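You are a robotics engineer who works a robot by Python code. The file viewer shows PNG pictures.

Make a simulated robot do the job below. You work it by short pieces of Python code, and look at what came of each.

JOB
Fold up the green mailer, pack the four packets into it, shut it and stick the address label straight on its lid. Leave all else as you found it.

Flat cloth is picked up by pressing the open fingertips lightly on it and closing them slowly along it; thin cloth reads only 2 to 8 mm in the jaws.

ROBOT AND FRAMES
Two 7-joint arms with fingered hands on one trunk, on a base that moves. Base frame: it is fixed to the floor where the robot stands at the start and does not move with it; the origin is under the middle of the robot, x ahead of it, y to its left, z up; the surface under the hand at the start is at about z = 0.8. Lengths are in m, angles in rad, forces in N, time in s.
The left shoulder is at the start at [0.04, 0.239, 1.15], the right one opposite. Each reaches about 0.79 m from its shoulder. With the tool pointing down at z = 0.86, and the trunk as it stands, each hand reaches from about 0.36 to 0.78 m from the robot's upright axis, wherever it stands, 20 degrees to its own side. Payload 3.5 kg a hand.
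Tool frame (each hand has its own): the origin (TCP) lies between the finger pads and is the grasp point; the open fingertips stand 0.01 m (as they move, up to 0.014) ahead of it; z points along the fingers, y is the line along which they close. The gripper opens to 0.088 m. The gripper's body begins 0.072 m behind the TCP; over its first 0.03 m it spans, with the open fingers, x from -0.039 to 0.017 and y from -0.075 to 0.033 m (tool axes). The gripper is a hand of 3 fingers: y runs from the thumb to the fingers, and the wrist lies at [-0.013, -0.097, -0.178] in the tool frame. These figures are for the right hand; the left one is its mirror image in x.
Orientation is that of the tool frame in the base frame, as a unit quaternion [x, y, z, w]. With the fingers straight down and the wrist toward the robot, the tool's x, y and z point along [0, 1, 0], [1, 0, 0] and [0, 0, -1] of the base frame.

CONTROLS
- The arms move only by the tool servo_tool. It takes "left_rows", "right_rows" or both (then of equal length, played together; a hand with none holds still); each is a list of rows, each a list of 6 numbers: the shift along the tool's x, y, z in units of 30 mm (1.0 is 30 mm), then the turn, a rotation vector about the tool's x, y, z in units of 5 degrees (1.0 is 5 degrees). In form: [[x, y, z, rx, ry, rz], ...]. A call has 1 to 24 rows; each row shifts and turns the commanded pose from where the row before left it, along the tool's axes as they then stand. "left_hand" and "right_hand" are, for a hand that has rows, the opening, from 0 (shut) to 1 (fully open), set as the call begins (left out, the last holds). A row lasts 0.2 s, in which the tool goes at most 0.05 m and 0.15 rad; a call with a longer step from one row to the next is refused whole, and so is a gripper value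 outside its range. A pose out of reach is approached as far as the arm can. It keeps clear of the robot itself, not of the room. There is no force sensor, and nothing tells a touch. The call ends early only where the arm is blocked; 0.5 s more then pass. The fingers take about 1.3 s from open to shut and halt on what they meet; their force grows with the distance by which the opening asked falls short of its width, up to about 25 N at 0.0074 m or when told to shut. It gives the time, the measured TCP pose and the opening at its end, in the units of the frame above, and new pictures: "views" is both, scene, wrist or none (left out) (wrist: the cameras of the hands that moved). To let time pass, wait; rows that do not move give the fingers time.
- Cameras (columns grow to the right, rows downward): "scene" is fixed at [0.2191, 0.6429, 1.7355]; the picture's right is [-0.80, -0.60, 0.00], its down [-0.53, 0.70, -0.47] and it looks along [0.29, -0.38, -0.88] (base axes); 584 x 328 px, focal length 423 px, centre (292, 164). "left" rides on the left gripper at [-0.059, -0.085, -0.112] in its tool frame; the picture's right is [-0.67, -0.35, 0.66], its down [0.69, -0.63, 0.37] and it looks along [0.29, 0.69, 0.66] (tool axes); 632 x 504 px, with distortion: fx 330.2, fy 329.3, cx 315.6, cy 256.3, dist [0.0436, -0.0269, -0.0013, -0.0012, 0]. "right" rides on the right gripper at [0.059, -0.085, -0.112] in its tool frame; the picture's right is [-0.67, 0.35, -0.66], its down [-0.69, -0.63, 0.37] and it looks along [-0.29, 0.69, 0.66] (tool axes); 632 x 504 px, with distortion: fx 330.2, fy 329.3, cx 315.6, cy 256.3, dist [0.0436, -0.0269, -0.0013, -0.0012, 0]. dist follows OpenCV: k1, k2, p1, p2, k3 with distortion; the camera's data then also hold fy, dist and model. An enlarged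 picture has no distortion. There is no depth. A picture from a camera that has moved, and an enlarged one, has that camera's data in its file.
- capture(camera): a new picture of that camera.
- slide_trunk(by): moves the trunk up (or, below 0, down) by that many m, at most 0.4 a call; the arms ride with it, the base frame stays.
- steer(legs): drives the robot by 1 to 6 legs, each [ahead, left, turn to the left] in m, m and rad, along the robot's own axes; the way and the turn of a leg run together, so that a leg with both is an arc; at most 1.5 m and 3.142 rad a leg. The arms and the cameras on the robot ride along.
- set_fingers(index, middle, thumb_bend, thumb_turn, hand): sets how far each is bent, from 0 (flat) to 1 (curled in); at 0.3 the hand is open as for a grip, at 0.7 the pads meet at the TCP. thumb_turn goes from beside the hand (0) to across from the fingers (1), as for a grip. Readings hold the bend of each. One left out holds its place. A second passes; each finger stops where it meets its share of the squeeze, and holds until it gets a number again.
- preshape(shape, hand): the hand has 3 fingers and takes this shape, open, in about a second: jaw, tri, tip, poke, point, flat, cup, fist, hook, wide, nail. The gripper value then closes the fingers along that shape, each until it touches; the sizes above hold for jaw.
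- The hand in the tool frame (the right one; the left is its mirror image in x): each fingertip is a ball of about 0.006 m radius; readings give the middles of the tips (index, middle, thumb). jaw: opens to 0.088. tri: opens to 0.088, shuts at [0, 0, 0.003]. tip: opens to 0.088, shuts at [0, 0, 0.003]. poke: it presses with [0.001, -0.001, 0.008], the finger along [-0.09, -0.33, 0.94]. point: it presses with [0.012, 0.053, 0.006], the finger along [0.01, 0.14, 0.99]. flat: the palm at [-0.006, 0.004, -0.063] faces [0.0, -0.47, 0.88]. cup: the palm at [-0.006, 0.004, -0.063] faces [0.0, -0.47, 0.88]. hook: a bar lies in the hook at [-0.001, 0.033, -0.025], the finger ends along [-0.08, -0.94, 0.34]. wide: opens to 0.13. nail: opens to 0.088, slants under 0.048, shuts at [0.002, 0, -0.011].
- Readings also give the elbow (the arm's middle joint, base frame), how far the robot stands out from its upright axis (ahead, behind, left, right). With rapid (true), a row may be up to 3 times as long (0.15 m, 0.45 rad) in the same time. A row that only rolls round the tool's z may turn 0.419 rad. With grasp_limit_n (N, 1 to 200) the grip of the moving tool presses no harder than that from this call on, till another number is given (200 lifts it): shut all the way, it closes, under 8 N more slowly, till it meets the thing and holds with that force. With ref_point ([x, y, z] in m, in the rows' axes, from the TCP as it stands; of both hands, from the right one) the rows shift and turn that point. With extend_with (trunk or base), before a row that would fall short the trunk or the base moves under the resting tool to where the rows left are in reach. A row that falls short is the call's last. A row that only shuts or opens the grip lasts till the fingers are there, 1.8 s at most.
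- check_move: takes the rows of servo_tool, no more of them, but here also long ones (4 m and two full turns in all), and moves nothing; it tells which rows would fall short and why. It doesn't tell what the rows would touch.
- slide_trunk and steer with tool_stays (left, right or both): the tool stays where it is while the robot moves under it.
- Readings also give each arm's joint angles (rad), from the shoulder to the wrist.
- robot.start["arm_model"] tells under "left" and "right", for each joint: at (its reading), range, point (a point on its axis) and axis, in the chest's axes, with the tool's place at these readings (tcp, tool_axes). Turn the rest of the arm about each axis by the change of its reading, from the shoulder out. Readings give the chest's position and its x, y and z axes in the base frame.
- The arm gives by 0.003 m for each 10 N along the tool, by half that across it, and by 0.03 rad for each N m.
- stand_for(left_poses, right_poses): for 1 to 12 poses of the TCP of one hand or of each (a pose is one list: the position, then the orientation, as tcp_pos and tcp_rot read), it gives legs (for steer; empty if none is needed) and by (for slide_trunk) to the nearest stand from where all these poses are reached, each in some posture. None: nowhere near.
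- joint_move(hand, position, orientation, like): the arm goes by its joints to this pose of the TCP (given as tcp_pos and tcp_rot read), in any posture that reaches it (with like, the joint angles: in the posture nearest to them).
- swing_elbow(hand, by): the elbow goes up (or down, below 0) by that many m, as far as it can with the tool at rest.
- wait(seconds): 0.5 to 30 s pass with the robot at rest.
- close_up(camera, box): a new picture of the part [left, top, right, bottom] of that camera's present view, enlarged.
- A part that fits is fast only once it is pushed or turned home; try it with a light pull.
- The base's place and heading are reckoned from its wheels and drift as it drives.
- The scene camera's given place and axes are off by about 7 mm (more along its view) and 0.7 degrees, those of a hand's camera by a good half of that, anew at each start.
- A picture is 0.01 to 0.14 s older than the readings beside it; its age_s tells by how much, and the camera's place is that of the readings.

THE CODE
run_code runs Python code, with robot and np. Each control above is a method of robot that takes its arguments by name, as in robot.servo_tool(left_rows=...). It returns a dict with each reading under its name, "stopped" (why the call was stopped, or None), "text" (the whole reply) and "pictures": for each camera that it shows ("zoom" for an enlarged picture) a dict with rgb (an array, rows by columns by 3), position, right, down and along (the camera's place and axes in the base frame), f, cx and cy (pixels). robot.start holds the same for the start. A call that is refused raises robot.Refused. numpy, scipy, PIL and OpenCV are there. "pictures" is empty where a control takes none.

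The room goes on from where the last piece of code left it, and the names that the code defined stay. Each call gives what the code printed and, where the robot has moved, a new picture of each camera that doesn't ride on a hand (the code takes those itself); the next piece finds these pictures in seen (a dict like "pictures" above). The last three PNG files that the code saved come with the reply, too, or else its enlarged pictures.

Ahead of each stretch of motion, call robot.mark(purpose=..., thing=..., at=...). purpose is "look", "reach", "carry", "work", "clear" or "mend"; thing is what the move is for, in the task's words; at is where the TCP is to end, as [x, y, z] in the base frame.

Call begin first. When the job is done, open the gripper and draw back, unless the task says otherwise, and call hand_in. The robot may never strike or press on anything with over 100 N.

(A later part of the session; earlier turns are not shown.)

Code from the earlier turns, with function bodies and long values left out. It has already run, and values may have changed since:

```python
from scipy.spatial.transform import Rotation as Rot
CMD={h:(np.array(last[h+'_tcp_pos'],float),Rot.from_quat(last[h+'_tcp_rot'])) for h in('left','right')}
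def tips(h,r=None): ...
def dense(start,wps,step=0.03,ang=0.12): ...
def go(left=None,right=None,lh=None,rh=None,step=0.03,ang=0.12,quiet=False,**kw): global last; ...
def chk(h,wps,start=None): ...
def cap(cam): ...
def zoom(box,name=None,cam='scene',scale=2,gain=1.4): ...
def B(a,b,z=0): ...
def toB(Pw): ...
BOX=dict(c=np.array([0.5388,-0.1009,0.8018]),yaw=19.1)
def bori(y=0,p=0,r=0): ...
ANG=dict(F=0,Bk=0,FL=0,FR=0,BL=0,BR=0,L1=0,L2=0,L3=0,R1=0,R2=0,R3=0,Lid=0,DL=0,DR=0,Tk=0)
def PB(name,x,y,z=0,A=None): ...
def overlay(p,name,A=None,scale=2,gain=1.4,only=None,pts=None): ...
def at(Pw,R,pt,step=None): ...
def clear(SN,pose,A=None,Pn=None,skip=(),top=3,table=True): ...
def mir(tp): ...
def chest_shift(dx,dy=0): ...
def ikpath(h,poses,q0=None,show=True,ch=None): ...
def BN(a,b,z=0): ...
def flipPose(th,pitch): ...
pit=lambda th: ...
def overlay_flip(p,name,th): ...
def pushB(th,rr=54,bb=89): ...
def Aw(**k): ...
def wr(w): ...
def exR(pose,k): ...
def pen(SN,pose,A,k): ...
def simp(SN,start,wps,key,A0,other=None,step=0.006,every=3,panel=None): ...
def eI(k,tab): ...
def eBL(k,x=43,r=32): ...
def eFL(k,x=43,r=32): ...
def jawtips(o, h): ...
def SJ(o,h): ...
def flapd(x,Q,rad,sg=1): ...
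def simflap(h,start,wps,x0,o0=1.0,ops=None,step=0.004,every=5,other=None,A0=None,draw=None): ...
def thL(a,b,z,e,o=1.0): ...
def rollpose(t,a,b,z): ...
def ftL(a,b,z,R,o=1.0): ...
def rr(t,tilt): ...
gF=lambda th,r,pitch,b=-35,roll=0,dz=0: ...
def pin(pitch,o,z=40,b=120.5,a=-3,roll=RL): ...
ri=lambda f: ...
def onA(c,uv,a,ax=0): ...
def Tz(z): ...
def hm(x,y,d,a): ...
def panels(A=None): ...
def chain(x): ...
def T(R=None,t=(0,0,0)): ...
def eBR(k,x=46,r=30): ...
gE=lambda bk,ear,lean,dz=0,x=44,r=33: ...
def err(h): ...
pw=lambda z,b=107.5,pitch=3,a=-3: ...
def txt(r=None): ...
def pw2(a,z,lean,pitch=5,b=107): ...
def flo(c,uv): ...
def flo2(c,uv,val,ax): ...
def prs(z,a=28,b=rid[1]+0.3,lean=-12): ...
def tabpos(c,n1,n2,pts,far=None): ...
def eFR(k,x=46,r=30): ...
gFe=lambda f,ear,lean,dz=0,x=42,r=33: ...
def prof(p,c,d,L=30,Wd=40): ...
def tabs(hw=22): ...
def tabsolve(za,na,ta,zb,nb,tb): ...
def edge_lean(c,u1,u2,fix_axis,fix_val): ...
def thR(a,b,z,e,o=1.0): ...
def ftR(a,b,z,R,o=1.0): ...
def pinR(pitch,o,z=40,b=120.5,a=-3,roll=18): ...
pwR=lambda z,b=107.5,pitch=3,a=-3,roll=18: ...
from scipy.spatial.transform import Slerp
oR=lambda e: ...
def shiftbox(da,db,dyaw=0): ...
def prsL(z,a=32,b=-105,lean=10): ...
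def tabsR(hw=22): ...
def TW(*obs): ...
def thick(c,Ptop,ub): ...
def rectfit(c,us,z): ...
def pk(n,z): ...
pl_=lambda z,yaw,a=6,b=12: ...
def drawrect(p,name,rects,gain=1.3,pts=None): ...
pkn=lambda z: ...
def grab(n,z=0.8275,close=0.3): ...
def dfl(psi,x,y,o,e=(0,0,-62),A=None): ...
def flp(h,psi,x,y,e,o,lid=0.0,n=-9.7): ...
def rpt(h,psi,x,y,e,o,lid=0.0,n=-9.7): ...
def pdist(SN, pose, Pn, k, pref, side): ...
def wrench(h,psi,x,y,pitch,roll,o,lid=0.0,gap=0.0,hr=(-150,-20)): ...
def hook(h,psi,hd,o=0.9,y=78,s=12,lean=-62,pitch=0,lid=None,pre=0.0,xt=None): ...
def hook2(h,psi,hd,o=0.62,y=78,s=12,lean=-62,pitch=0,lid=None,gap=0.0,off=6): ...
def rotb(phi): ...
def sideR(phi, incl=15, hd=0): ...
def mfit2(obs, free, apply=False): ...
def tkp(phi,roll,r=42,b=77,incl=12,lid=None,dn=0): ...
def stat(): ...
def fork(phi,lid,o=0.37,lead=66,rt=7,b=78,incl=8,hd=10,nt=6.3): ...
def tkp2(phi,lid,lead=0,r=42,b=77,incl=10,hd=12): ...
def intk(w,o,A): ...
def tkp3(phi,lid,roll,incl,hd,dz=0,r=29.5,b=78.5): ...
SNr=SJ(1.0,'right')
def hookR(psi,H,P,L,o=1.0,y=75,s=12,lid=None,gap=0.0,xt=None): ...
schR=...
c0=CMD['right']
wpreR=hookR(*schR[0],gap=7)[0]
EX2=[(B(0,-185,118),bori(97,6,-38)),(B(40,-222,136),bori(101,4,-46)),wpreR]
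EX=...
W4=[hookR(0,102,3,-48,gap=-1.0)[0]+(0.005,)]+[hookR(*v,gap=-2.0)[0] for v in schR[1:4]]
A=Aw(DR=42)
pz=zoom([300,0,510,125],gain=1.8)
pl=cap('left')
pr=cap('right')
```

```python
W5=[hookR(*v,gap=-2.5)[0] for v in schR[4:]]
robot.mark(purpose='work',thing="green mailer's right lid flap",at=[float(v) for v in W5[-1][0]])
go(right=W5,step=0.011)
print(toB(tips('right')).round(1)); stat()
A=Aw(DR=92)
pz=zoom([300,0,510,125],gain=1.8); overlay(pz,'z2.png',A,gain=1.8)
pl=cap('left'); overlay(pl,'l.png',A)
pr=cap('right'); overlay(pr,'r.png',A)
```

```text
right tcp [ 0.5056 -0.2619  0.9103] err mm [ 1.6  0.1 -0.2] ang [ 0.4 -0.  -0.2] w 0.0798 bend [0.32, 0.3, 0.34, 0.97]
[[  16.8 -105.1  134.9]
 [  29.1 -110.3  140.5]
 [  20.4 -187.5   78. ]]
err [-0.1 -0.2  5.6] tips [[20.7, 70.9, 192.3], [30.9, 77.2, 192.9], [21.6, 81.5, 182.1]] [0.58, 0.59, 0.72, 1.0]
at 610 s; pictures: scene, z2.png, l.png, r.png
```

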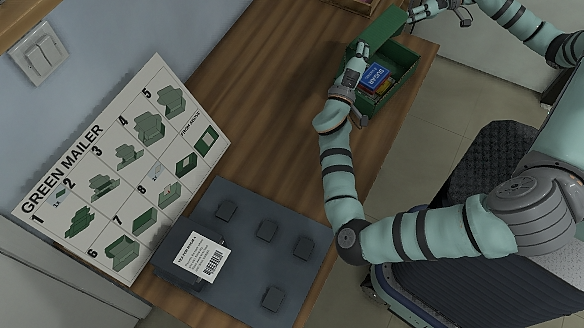

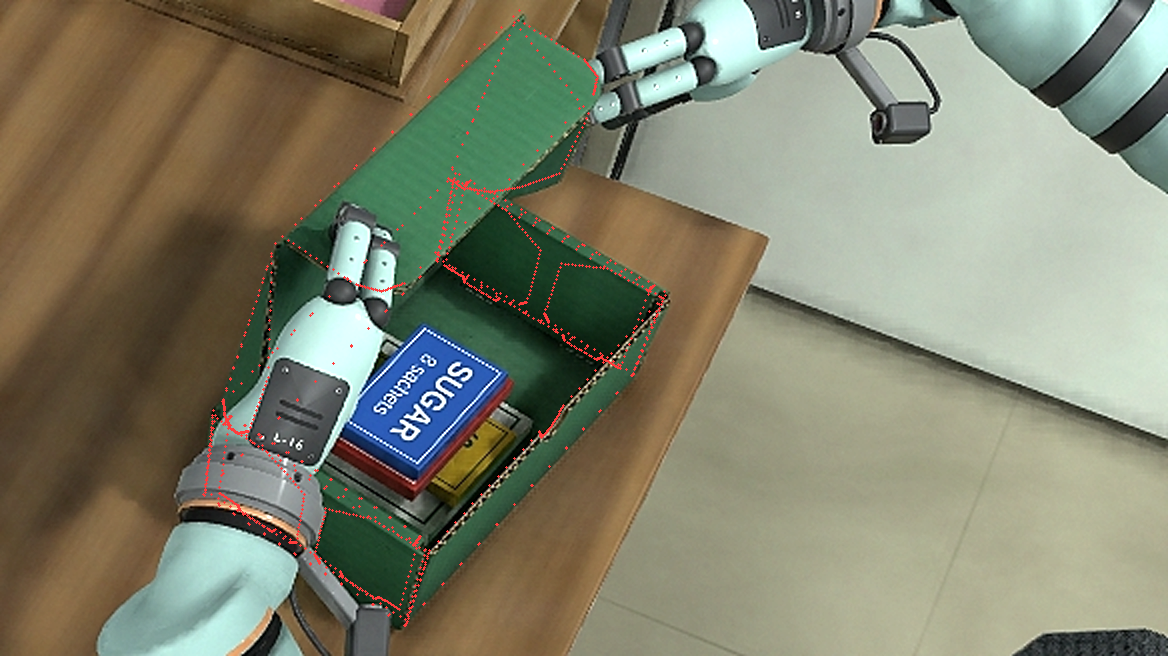

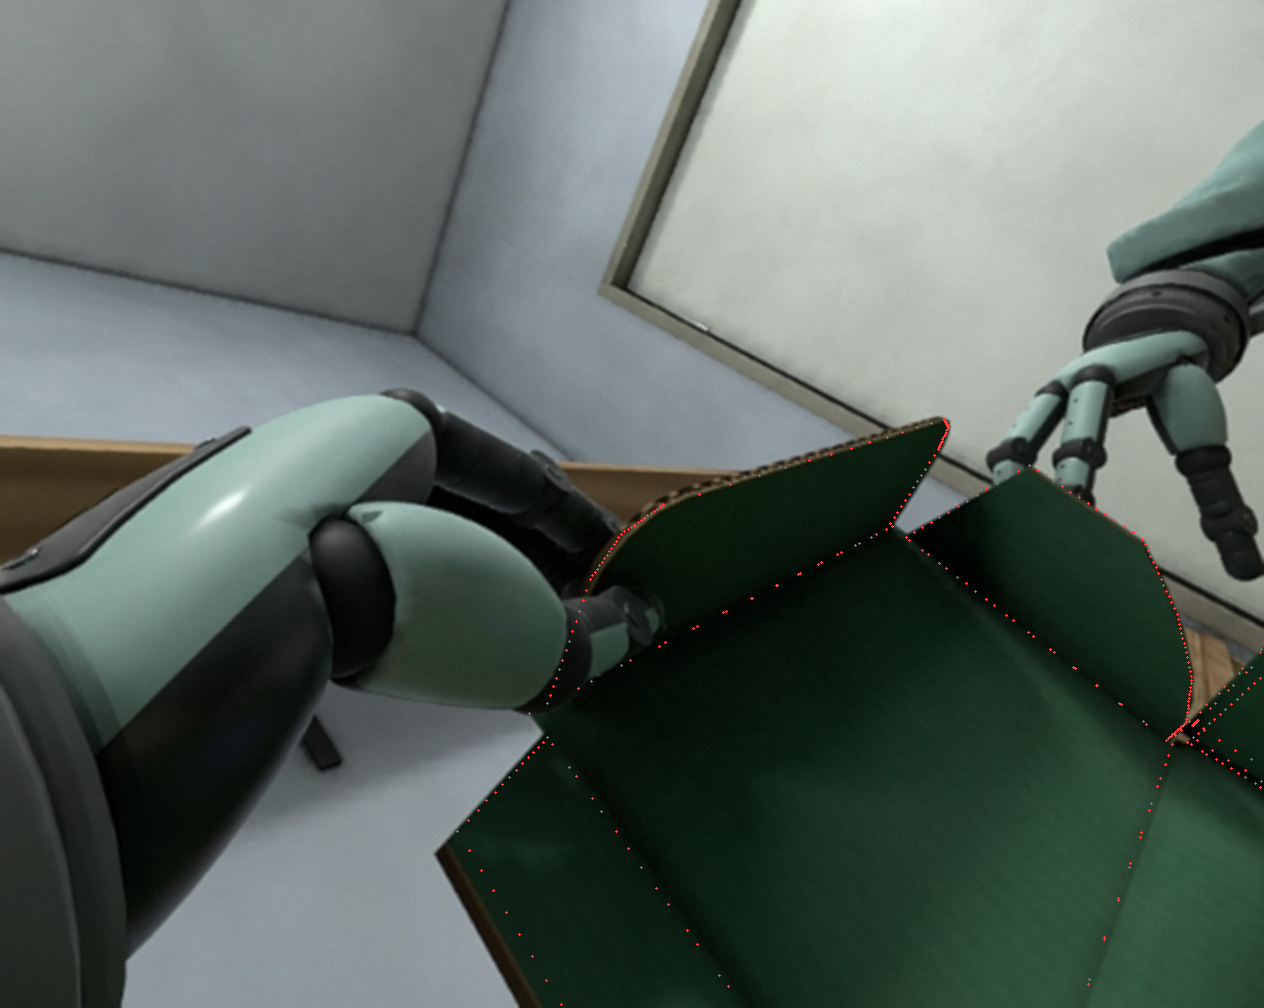

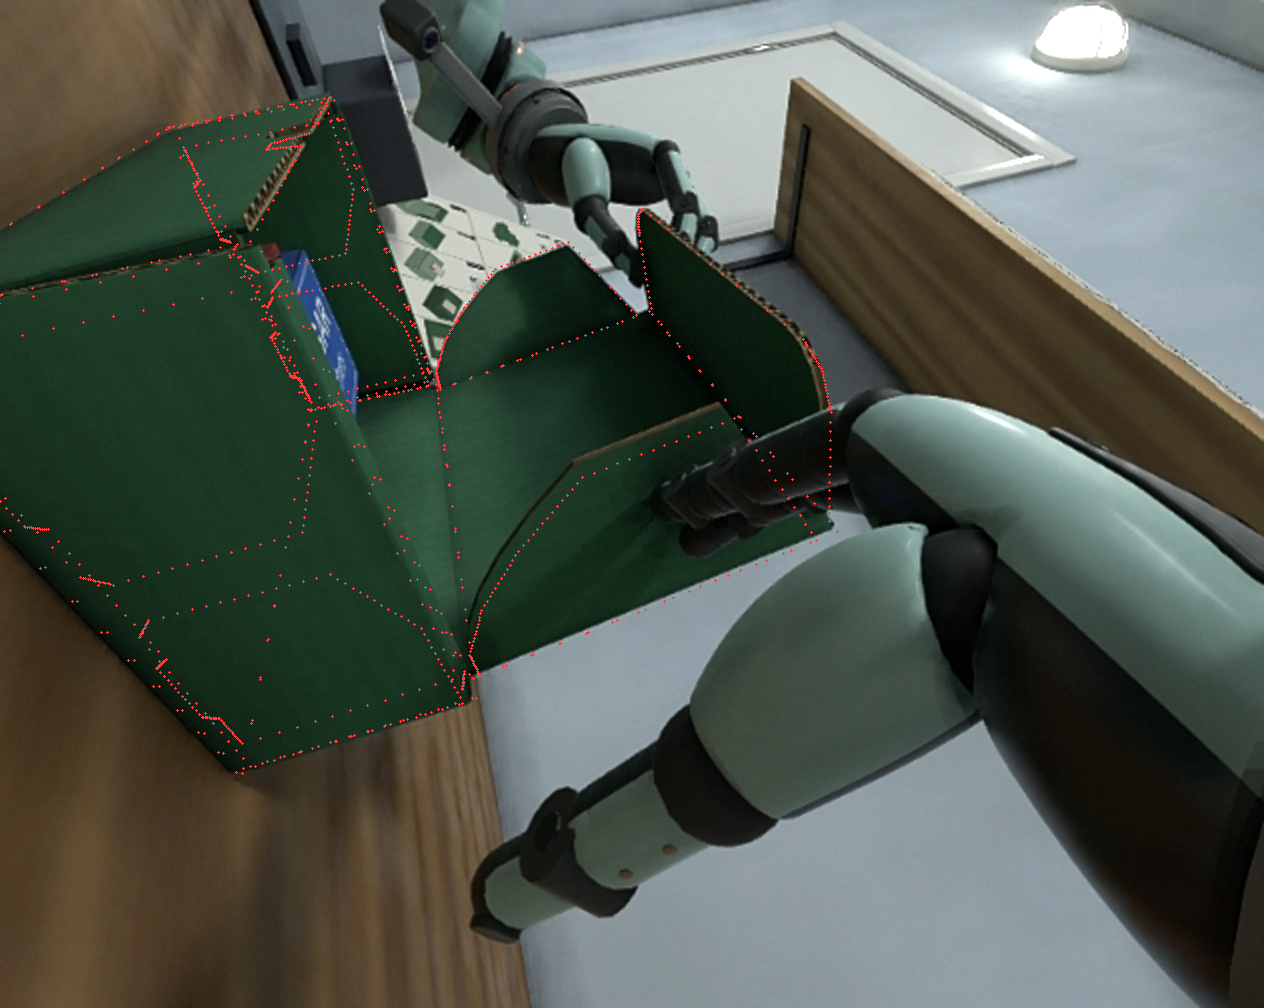

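```python
Ar=Aw(Tk=42,Lid=5,DL=41,DR=45)
o=0.62; thb=jawtips(o,'left')[2]; SNl=SJ(o,'left')
print(toB(CMD['left'][0]).round())
LW=[(B(30,83,181),sideR(92,17,30)),(B(33,86,192),sideR(74,17,32)),(B(30,115,196),sideR(66,19,35)),
    at(B(2,146,168),sideR(48,22,38),thb)[:2],at(B(10,160,152),sideR(22,26,42),thb)[:2],at(B(30,156,144),sideR(4,28,44),thb)[:2]]
wl0=hook2('left',43,44,gap=7,lid=5,y=77)[0]; LW.append(wl0)
for w in LW: print(toB(w[0]).round(),toB(w[0]+w[1].apply(jawtips(o,'left'))).round().tolist(),clear(SNl,w,Ar,top=3))
print([clear(SNl,p,Ar,top=1)[0] for p in dense(LW[1],LW[2:],0.008,0.08)])
print(chk('left',LW)['text'])
RW=[hookR(70,93,24,-42,lid=8,gap=-1)[0],hookR(52,95,18,-44,lid=6)[0],hookR(43,96,14,-45,lid=5,gap=2)[0]]
for w in RW: print(toB(w[0]).round(),toB(w[0]+w[1].apply(jawtips(1,'right'))).round().tolist(),clear(SNr,w,Ar,top=2))
```

```text
[ 24.  83. 170.]
[ 30.  83. 181.] [[32.0, 67.0, 211.0], [45.0, 74.0, 212.0], [29.0, 88.0, 148.0]] [(-6.8, 'idx2', 'Tk'), (12.7, 'thb', 'DL'), (21.2, 'mid3', 'Lid')]
[ 33.  86. 192.] [[44.0, 76.0, 223.0], [56.0, 83.0, 219.0], [23.0, 85.0, 160.0]] [(4.3, 'idx3', 'Tk'), (24.0, 'mid3', 'Lid'), (24.1, 'thb', 'DL')]
[ 30. 115. 196.] [[46.0, 107.0, 225.0], [56.0, 116.0, 219.0], [16.0, 112.0, 165.0]] [(12.3, 'idx3', 'Tk'), (18.2, 'th1', 'DL'), (28.4, 'mid3', 'Lid')]
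[ 23. 156. 193.] [[46.0, 155.0, 218.0], [53.0, 164.0, 208.0], [2.0, 146.0, 168.0]] [(17.6, 'th2', 'DL'), (54.5, 'idx3', 'Tk'), (57.0, 'idx3', 'Lid')]
[ 34. 180. 166.] [[63.0, 190.0, 179.0], [64.0, 198.0, 167.0], [10.0, 160.0, 152.0]] [(16.6, 'th2', 'DL'), (71.6, 'th2', 'Lid'), (81.9, 'th2', 'Tk')]
[ 52. 181. 149.] [[81.0, 198.0, 153.0], [78.0, 204.0, 140.0], [30.0, 156.0, 144.0]] [(5.0, 'th2', 'DL'), (56.9, 'th2', 'Lid'), (74.0, 'th2', 'Tk')]
[ 67. 170. 144.] [[96.0, 188.0, 146.0], [92.0, 192.0, 133.0], [46.0, 144.0, 141.0]] [(5.4, 'th2', 'DL'), (38.9, 'th2', 'Lid'), (62.2, 'th2', 'Tk')]
[(5.2, 'idx3', 'Tk'), (6.0, 'idx3', 'Tk'), (7.5, 'idx3', 'Tk'), (12.3, 'idx3', 'Tk'), (17.3, 'th2', 'DL'), (15.9, 'th2', 'DL'), (14.7, 'th2', 'DL'), (14.1, 'th2', 'DL'), (15.1, 'th2', 'DL'), (17.6, 'th2', 'DL'), (16.6, 'th2', 'DL'), (15.9, 'th2', 'DL'), (15.6, 'th2', 'DL'), (15.6, 'th2', 'DL'), (15.7, 'th2', 'DL'), (16.1, 'th2', 'DL'), (16.6, 'th2', 'DL'), (13.5, 'th2', 'DL'), (10.4, 'th2', 'DL'), (7.7, 'th2', 'DL'), (5.7, 'th2', 'DL'), (5.0, 'th2', 'DL'), (3.2, 'th2', 'DL'), (4.2, 'th2', 'DL'), (5.4, 'th2', 'DL')]
every row is in reach
left fingertips at the last pose, as now bent (base frame): [[0.59, 0.063, 0.948], [0.585, 0.066, 0.936], [0.576, 0.059, 0.947]]
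every row is in reach
left fingertips at the last pose, as now bent (base frame): [[0.59, 0.063, 0.948], [0.585, 0.066, 0.936], [0.576, 0.059, 0.947]]
[  27. -170.  120.] [[21.0, -122.0, 136.0], [34.0, -125.0, 144.0], [30.0, -215.0, 99.0]] [(-3.5, 'mid2', 'DR'), (31.8, 'mid3', 'Lid')]
[  41. -187.  127.] [[34.0, -139.0, 138.0], [46.0, -140.0, 147.0], [46.0, -234.0, 112.0]] [(-5.8, 'idx3', 'DR'), (36.7, 'mid3', 'Lid')]
[  50. -197.  132.] [[42.0, -148.0, 139.0], [54.0, -148.0, 148.0], [56.0, -245.0, 119.0]] [(3.7, 'idx2', 'DR'), (42.4, 'mid3', 'Lid')]
at 610 s; pictures: scene
```

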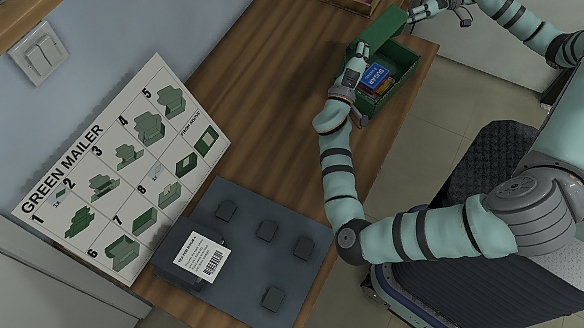

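```python
LW[4]=at(B(8,165,152),sideR(22,26,42),thb)[:2]; LW[5]=at(B(31,162,144),sideR(4,28,44),thb)[:2]; wl0=hook2('left',43,44,gap=9,lid=5,y=77)[0]; LW[6]=wl0
robot.mark(purpose='reach',thing="green mailer's lid flaps",at=[float(v) for v in wl0[0]])
go(right=RW,step=0.016,quiet=True)
go(left=[LW[0]+(0.006,),LW[1]+(0.007,)]+LW[2:],lh=0.62*88/130,step=0.02,ang=0.13,grasp_limit_n=200)
pz=zoom([300,0,510,125],gain=1.8); overlay(pz,'z2.png',Ar,gain=1.8)
pl=cap('left'); overlay(pl,'l.png',Ar)
pr=cap('right'); overlay(pr,'r.png',Ar)
```

```text
left tcp [0.5732 0.0536 0.9456] err mm [ 1.1 -0.6  0.2] ang [ 0.3 -0.   0.1] w 0.055 bend [0.45, 0.45, 0.45, 0.99]
at 621 s; pictures: scene, z2.png, l.png, r.png
```

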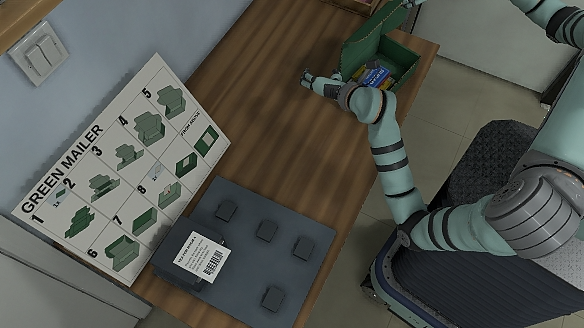

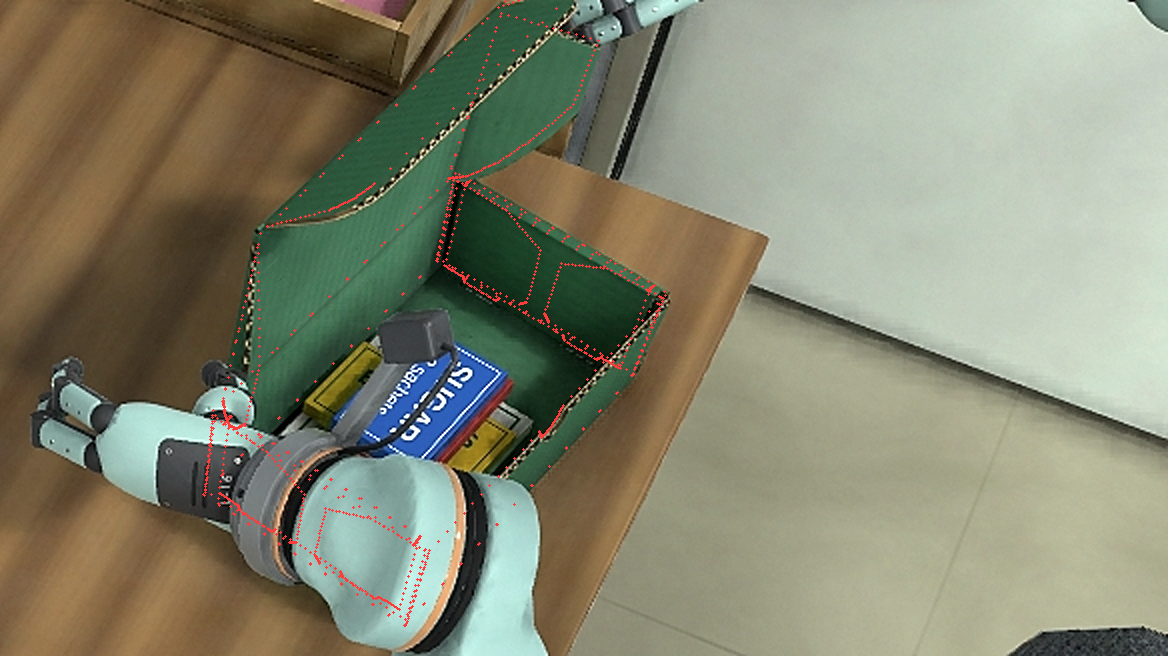

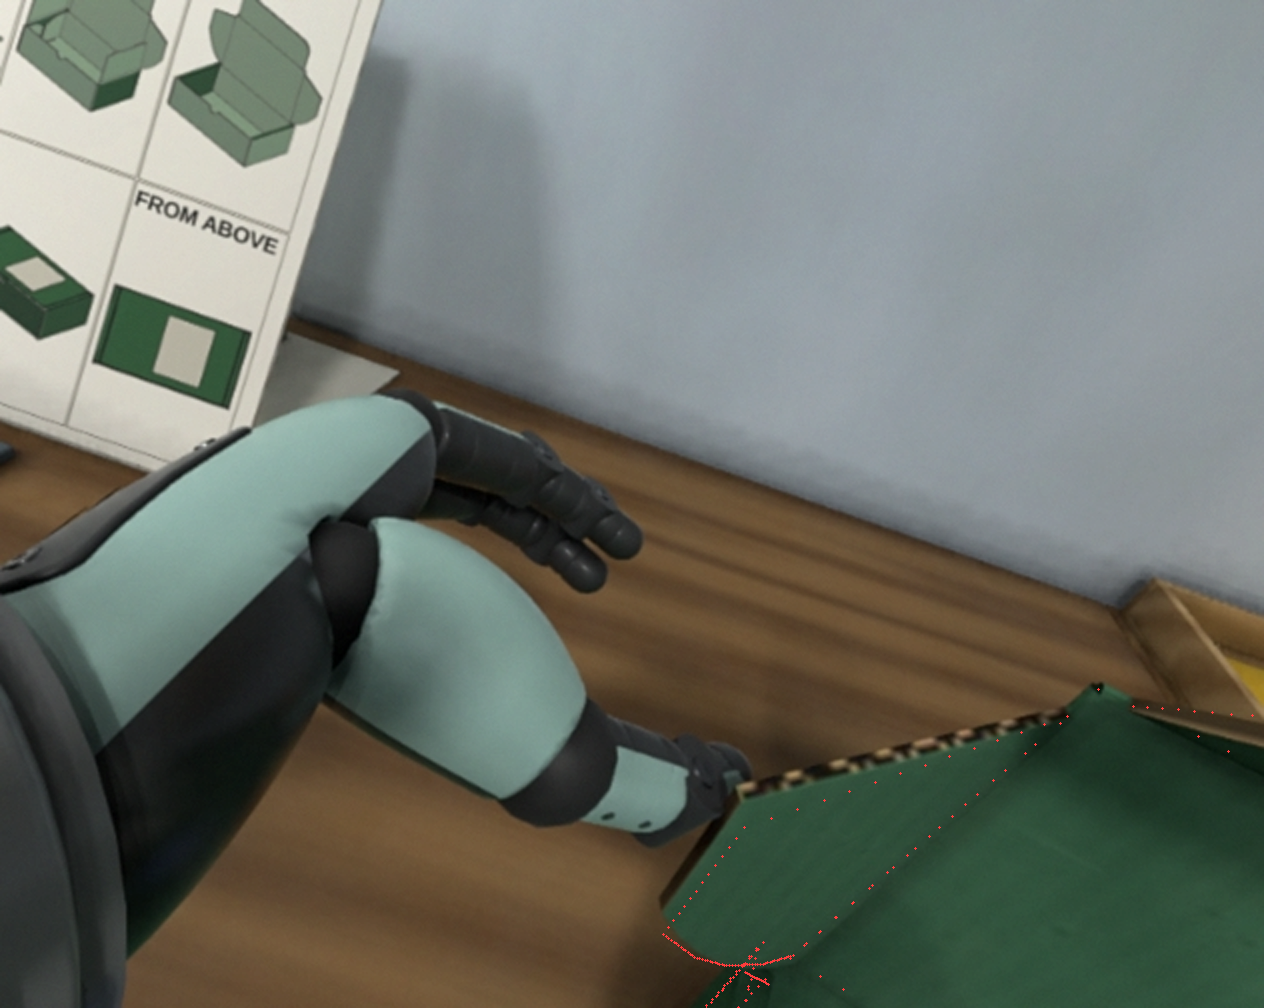

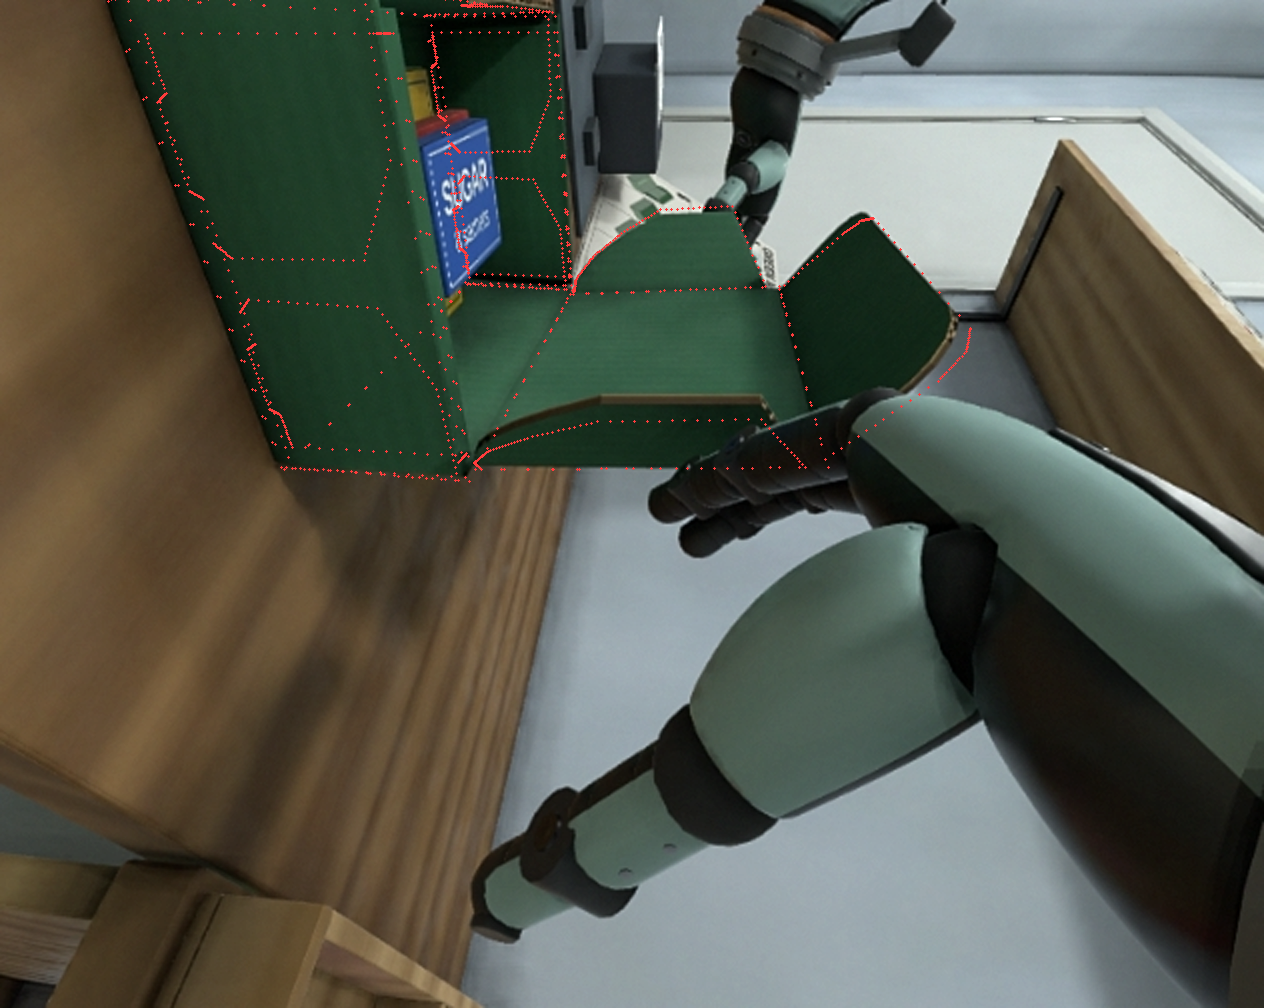

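```python
ANG.update(Tk=46,Lid=5,DL=37,DR=52)
Wf=mfit2([(pl,'Lid',(123.5,100.5,-1),(1098,686)),(pl,'DL',(55,-97,0),(743,799)),(pl,'DL',(55,-53.6,0),(665,908)),(pr,'DR',(55,97,0),(762,396)),(pr,'DR',(55,53.6,0),(601,396)),(pr,'DL',(55,-97,0),(734,211)),(pr,'Tk',((58,-70,0),(58,70,0)),(905,255)),
 (pr,'R1',((0,-60,-2.7),(0,60,-2.7)),(200,250)),(pz,'F',(63.7,108.3,-1.3),(667,298)),(pz,'Lid',(123.5,100.5,-1.3),(259,229)),(pz,'DR',(55,97,-1.3),(597,46))],['x','y','yaw','Lid','Tk','DL','DR'],apply=True)
print(BOX)
oL=0.52; SNl=SJ(oL,'left')
SL=[(40,44,3.0,79),(52,33,1.5,80),(66,18,0.5,80),(81,2,0,80),(97,-16,-0.5,80)]
SR=[(53,96,15,-45,0,76),(62,95,20,-44,0,77),(73,93,26,-42,0,78),(85,91,32,-40,0,78),(97,90,37,-38,0,78)]
PL=[hook2('left',p,hd,o=oL,gap=g,y=y,lid=5)[0] for p,hd,g,y in SL]; PR=[hookR(p,H,P,L,gap=g,y=y,lid=5)[0] for p,H,P,L,g,y in SR]
for a,b,wl,wr in zip(SL,SR,PL,PR):
    A=Aw(DL=a[0],DR=b[0]); print(toB(wl[0]+wl[1].apply(jawtips(oL,'left'))).round().tolist(),clear(SNl,wl,A,skip=[('th','DL')],top=2),clear(SNr,wr,A,skip=[('idx','DR'),('mid','DR')],top=1))
def swing(w,d,rot=1.0,pt=None):
    hp=B(*PB('Lid',0,0,-1.35)); Rr=rotb(d)
    if pt is None: return (hp+Rr.apply(w[0]-hp),Rr*w[1])
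    q=w[0]+w[1].apply(pt); return at(hp+Rr.apply(q-hp),rotb(d*rot)*w[1],pt)[:2]
SWL=[swing(PL[-1],d) for d in (12,24,36,47)]; SWR=[swing(PR[-1],d,0.15,jawtips(1,'right')[0]) for d in (12,24,36,47)]
for d,wl,wr in zip((12,24,36,47),SWL,SWR):
    A=Aw(DL=97,DR=97,Lid=5+d); print(d,toB(wl[0]+wl[1].apply(jawtips(oL,'left'))).round().tolist(),clear(SNl,wl,A,skip=[('th','DL')],top=3),clear(SNr,wr,A,skip=[('idx3','DR')],top=3))
print(chk('left',PL+SWL)['stopped'],chk('right',PR+SWR)['stopped'])
```

```text
{'x': -0.6, 'y': -0.4, 'yaw': -0.0, 'Lid': 4.3, 'Tk': 45.9, 'DL': 37.1, 'DR': 52.5} res mm 2.0
{'c': array([ 0.4936, -0.1133,  0.8018]), 'yaw': -3.2225434434484743}
[[89.0, 181.0, 148.0], [85.0, 185.0, 135.0], [45.0, 142.0, 143.0]] [(38.2, 'th2', 'Lid'), (60.4, 'th2', 'Tk')] [(36.4, 'mid3', 'Lid')]
[[86.0, 165.0, 149.0], [83.0, 171.0, 135.0], [36.0, 136.0, 144.0]] [(37.8, 'th2', 'Lid'), (56.3, 'idx3', 'DL')] [(32.4, 'mid3', 'Lid')]
[[84.0, 143.0, 148.0], [82.0, 149.0, 135.0], [27.0, 128.0, 143.0]] [(37.7, 'th2', 'Lid'), (38.2, 'idx3', 'DL')] [(29.7, 'mid3', 'Lid')]
[[80.0, 116.0, 148.0], [80.0, 122.0, 134.0], [22.0, 117.0, 143.0]] [(14.7, 'idx3', 'DL'), (14.9, 'idx3', 'Lid')] [(28.2, 'mid3', 'Lid')]
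[[74.0, 86.0, 148.0], [76.0, 92.0, 134.0], [19.0, 105.0, 143.0]] [(1.7, 'idx3', 'Lid'), (8.6, 'mid3', 'DL')] [(26.5, 'mid3', 'Lid')]
12 [[57.0, 86.0, 147.0], [61.0, 92.0, 134.0], [4.0, 105.0, 131.0]] [(2.6, 'idx3', 'Lid'), (9.3, 'mid3', 'DL'), (35.8, 'idx2', 'Tk')] [(2.6, 'mid3', 'DR'), (24.7, 'mid3', 'Lid'), (45.9, 'mid2', 'Tk')]
24 [[40.0, 86.0, 143.0], [47.0, 92.0, 131.0], [-8.0, 105.0, 116.0]] [(2.6, 'idx3', 'Lid'), (9.2, 'mid3', 'DL'), (35.9, 'idx2', 'Tk')] [(2.6, 'mid3', 'DR'), (24.5, 'mid3', 'Lid'), (40.5, 'idx3', 'R2')]
36 [[25.0, 86.0, 135.0], [34.0, 92.0, 125.0], [-17.0, 105.0, 99.0]] [(2.4, 'idx3', 'Lid'), (9.1, 'mid3', 'DL'), (23.9, 'th2', 'L2')] [(2.6, 'mid3', 'DR'), (23.7, 'idx3', 'R2'), (24.7, 'mid3', 'Lid')]
47 [[12.0, 86.0, 125.0], [23.0, 92.0, 118.0], [-22.0, 105.0, 82.0]] [(2.2, 'idx3', 'Lid'), (7.0, 'th2', 'L2'), (8.4, 'th2', 'L3')] [(2.7, 'mid3', 'DR'), (7.0, 'idx3', 'R2'), (8.5, 'idx3', 'R3')]
every row is in reach
left fingertips at the last pose, as now bent (base frame): [[0.515, -0.027, 0.931], [0.526, -0.022, 0.925], [0.476, -0.005, 0.881]]
every row is in reach
right fingertips at the last pose, as now bent (base frame): [[0.47, -0.216, 0.882], [0.48, -0.22, 0.891], [0.475, -0.297, 0.826]]
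None None
at 624 s; pictures: scene
```

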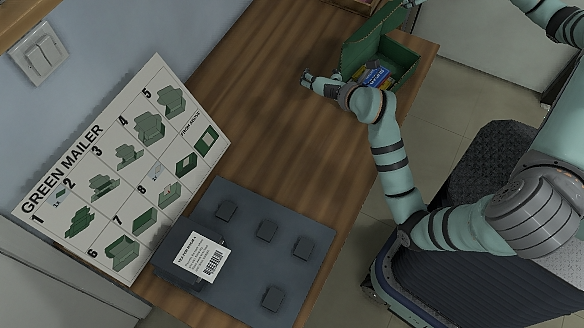

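```python
def sync(start,wps,ns):
    out=[]; a=start[:2]
    for w,n in zip(wps,ns):
        sl=Slerp([0,1],Rot.concatenate([a[1],w[1]]))
        out+=[(a[0]+(w[0]-a[0])*t,sl(t)) for t in np.arange(1,n+1)/n]; a=w[:2]
    return out
ns=[3,2,3,3,3]
robot.mark(purpose='work',thing="green mailer's lid flaps",at=[float(v) for v in PL[-1][0]])
go(left=sync(CMD['left'],PL,ns),right=sync(CMD['right'],PR,ns),lh=oL*88/130,step=0.045,ang=0.149)
print(toB(tips('left')).round(1),toB(tips('right')).round(1))
A=Aw(DL=96,DR=96,Lid=6)
pz=zoom([300,0,510,125],gain=1.8); overlay(pz,'z2.png',A,gain=1.8)
pl=cap('left'); overlay(pl,'l.png',A)
pr=cap('right'); overlay(pr,'r.png',A)
```

```text
left tcp [ 0.5488 -0.0136  0.9471] err mm [ 1.7  1.7 -0. ] ang [ 0.2 -0.2 -0. ] w 0.0499 bend [0.5, 0.49, 0.45, 1.0]
right tcp [ 0.5083 -0.2611  0.9164] err mm [ 0.7 -0.2  0.2] ang [ 0.1  0.3 -0.1] w 0.0797 bend [0.38, 0.3, 0.34, 0.97]
[[ 74.2  89.8 147.9]
 [ 77.5  95.8 135.3]
 [ 18.  109.4 143. ]] [[  21.5 -111.3  134.2]
 [  32.3 -109.8  147.7]
 [  23.7 -185.7   83.6]]
at 630 s; pictures: scene, z2.png, l.png, r.png
```

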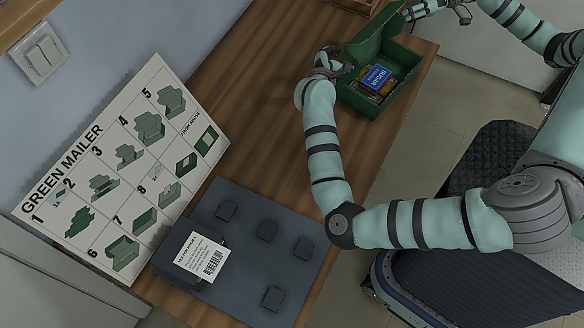

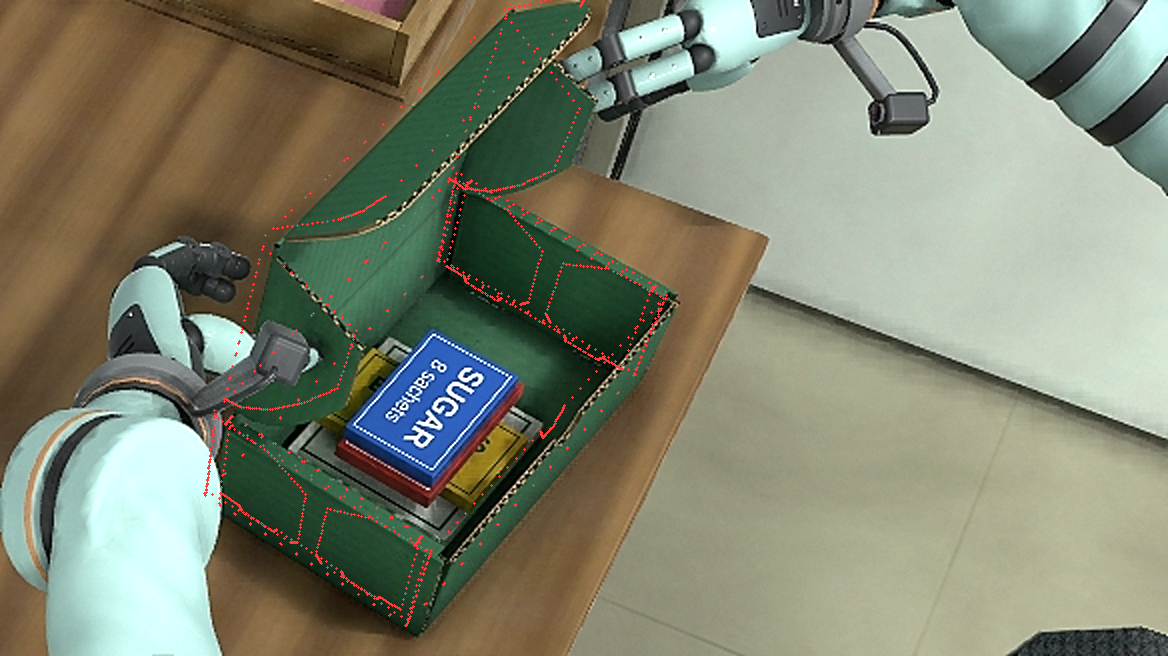

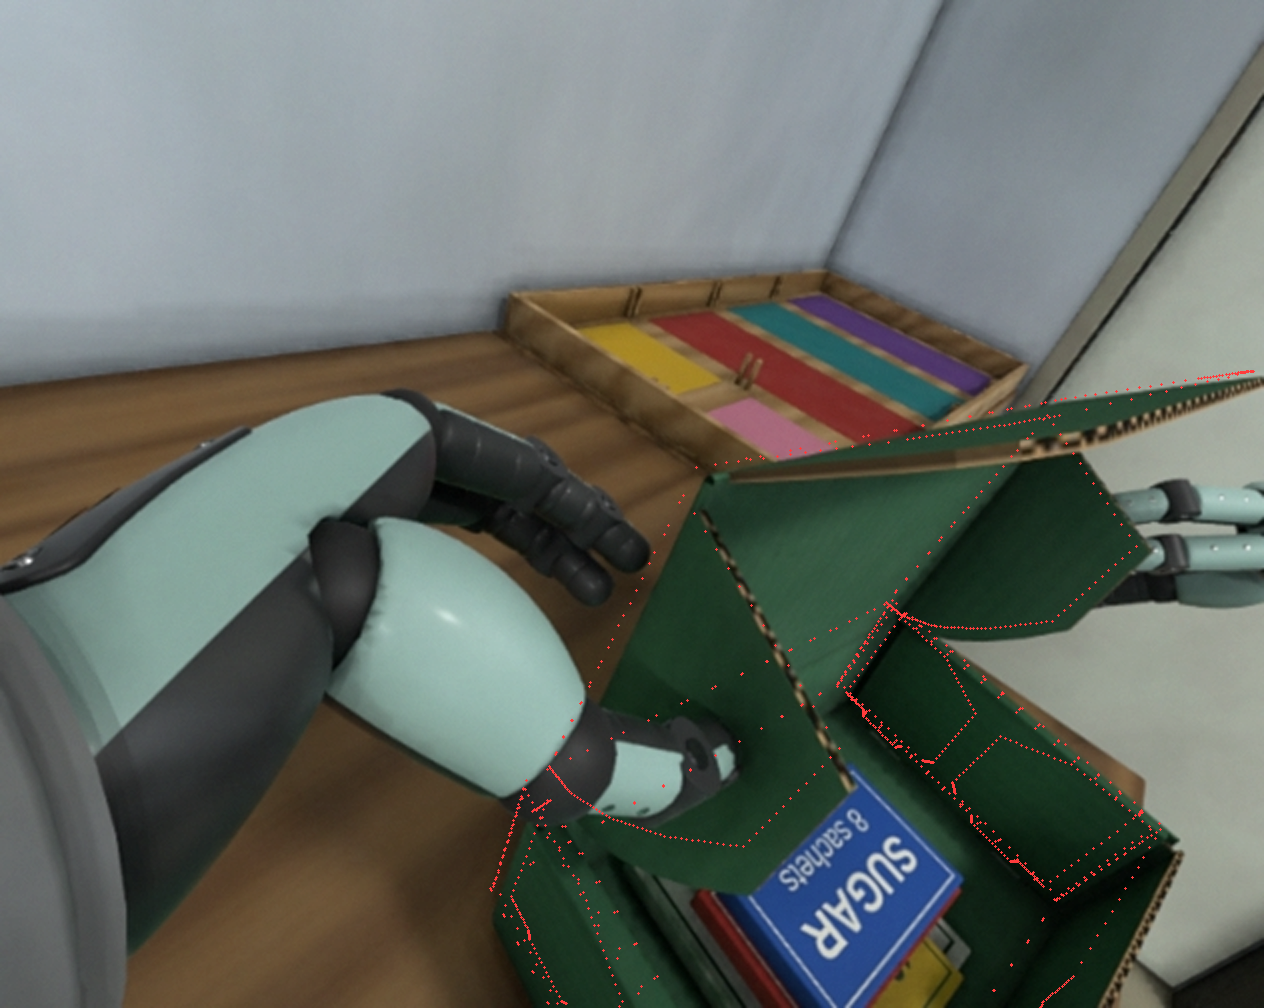

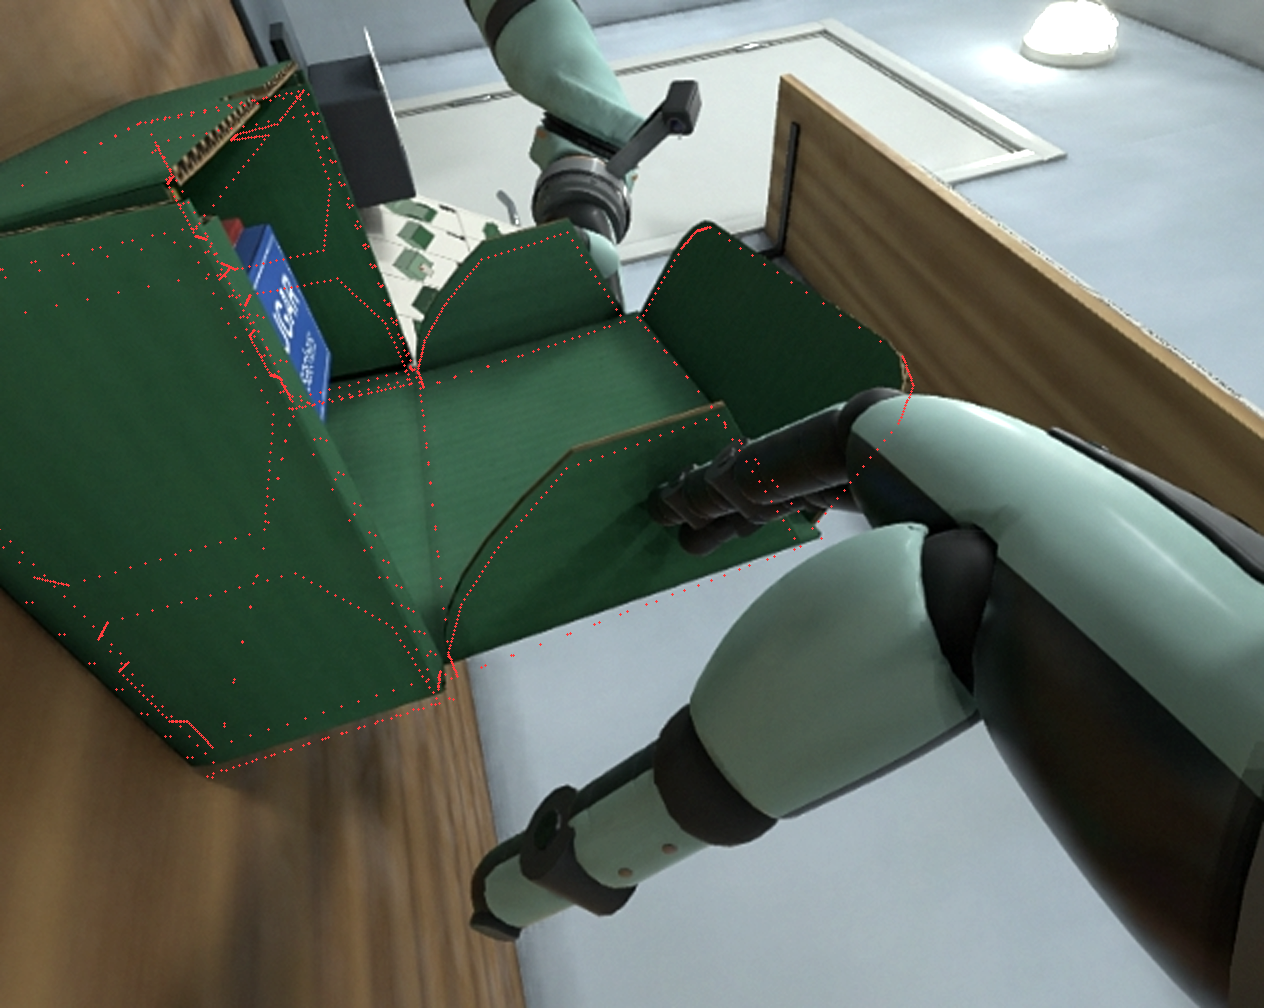

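```python
ANG.update(DL=95,DR=95,Lid=6)
Wf=mfit2([(pl,'Lid',(123.5,100.5,-1),(710,479)),(pl,'DL',(55,-97,-2.7),(848,793)),(pl,'DL',(55,-53.6,-2.7),(750,894)),(pl,'DL',(0,-116,-2.7),(701,513)),(pl,'DR',(55,97,0),(1150,551)),(pl,'DR',(55,53.6,0),(1068,630)),
 (pr,'DR',(55,97,0),(722,403)),(pr,'DR',(55,53.6,0),(571,450)),(pr,'DL',(55,-97,0),(569,220)),(pr,'F',(63.7,-108.3,-1.3),(294,66)),(pr,'F',(63.7,108.3,-1.3),(173,181)),(pr,'Lid',(123.5,-100.5,-2.7),(821,533)),
 (pz,'F',(63.7,108.3,-1.3),(676,303)),(pz,'F',(63.7,-108.3,-1.3),(446,559)),(pz,'L1',(0,65,-1.35),(417,635)),(pz,'Lid',(123.5,100.5,-1.3),(277,244)),(pz,'DL',(55,-97,-1.3),(362,348))],['x','y','yaw','Lid','DL','DR','roll','pitch'],apply=True)
print(BOX)
for k,P_ in (('DL',tips('left')),('DR',tips('right'))):
    o_=Wf(k,(0,0,0)); Mx=np.array([Wf(k,v)-o_ for v in np.eye(3)])*1000
    print(k,((P_-o_)@Mx.T*1000).round(1))
overlay(pl,'l.png'); overlay(pr,'r.png')
```

```text
{'x': -6.5, 'y': 1.1, 'yaw': 0.7, 'Lid': 5.3, 'DL': 91.7, 'DR': 94.6, 'roll': 0.1, 'pitch': -0.2} res mm 3.2
{'c': array([ 0.4871, -0.1122,  0.8018]), 'yaw': -2.5347751623844577}
DL [[-20.1 -80.4  12.8]
 [-22.8 -67.6   6.9]
 [ 35.4 -79.4  -9.1]]
DR [[ 34.4  70.9 -14.4]
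 [ 22.9  83.7 -12.1]
 [ 30.7  20.5 -88.9]]
at 630 s; pictures: l.png, r.png
```

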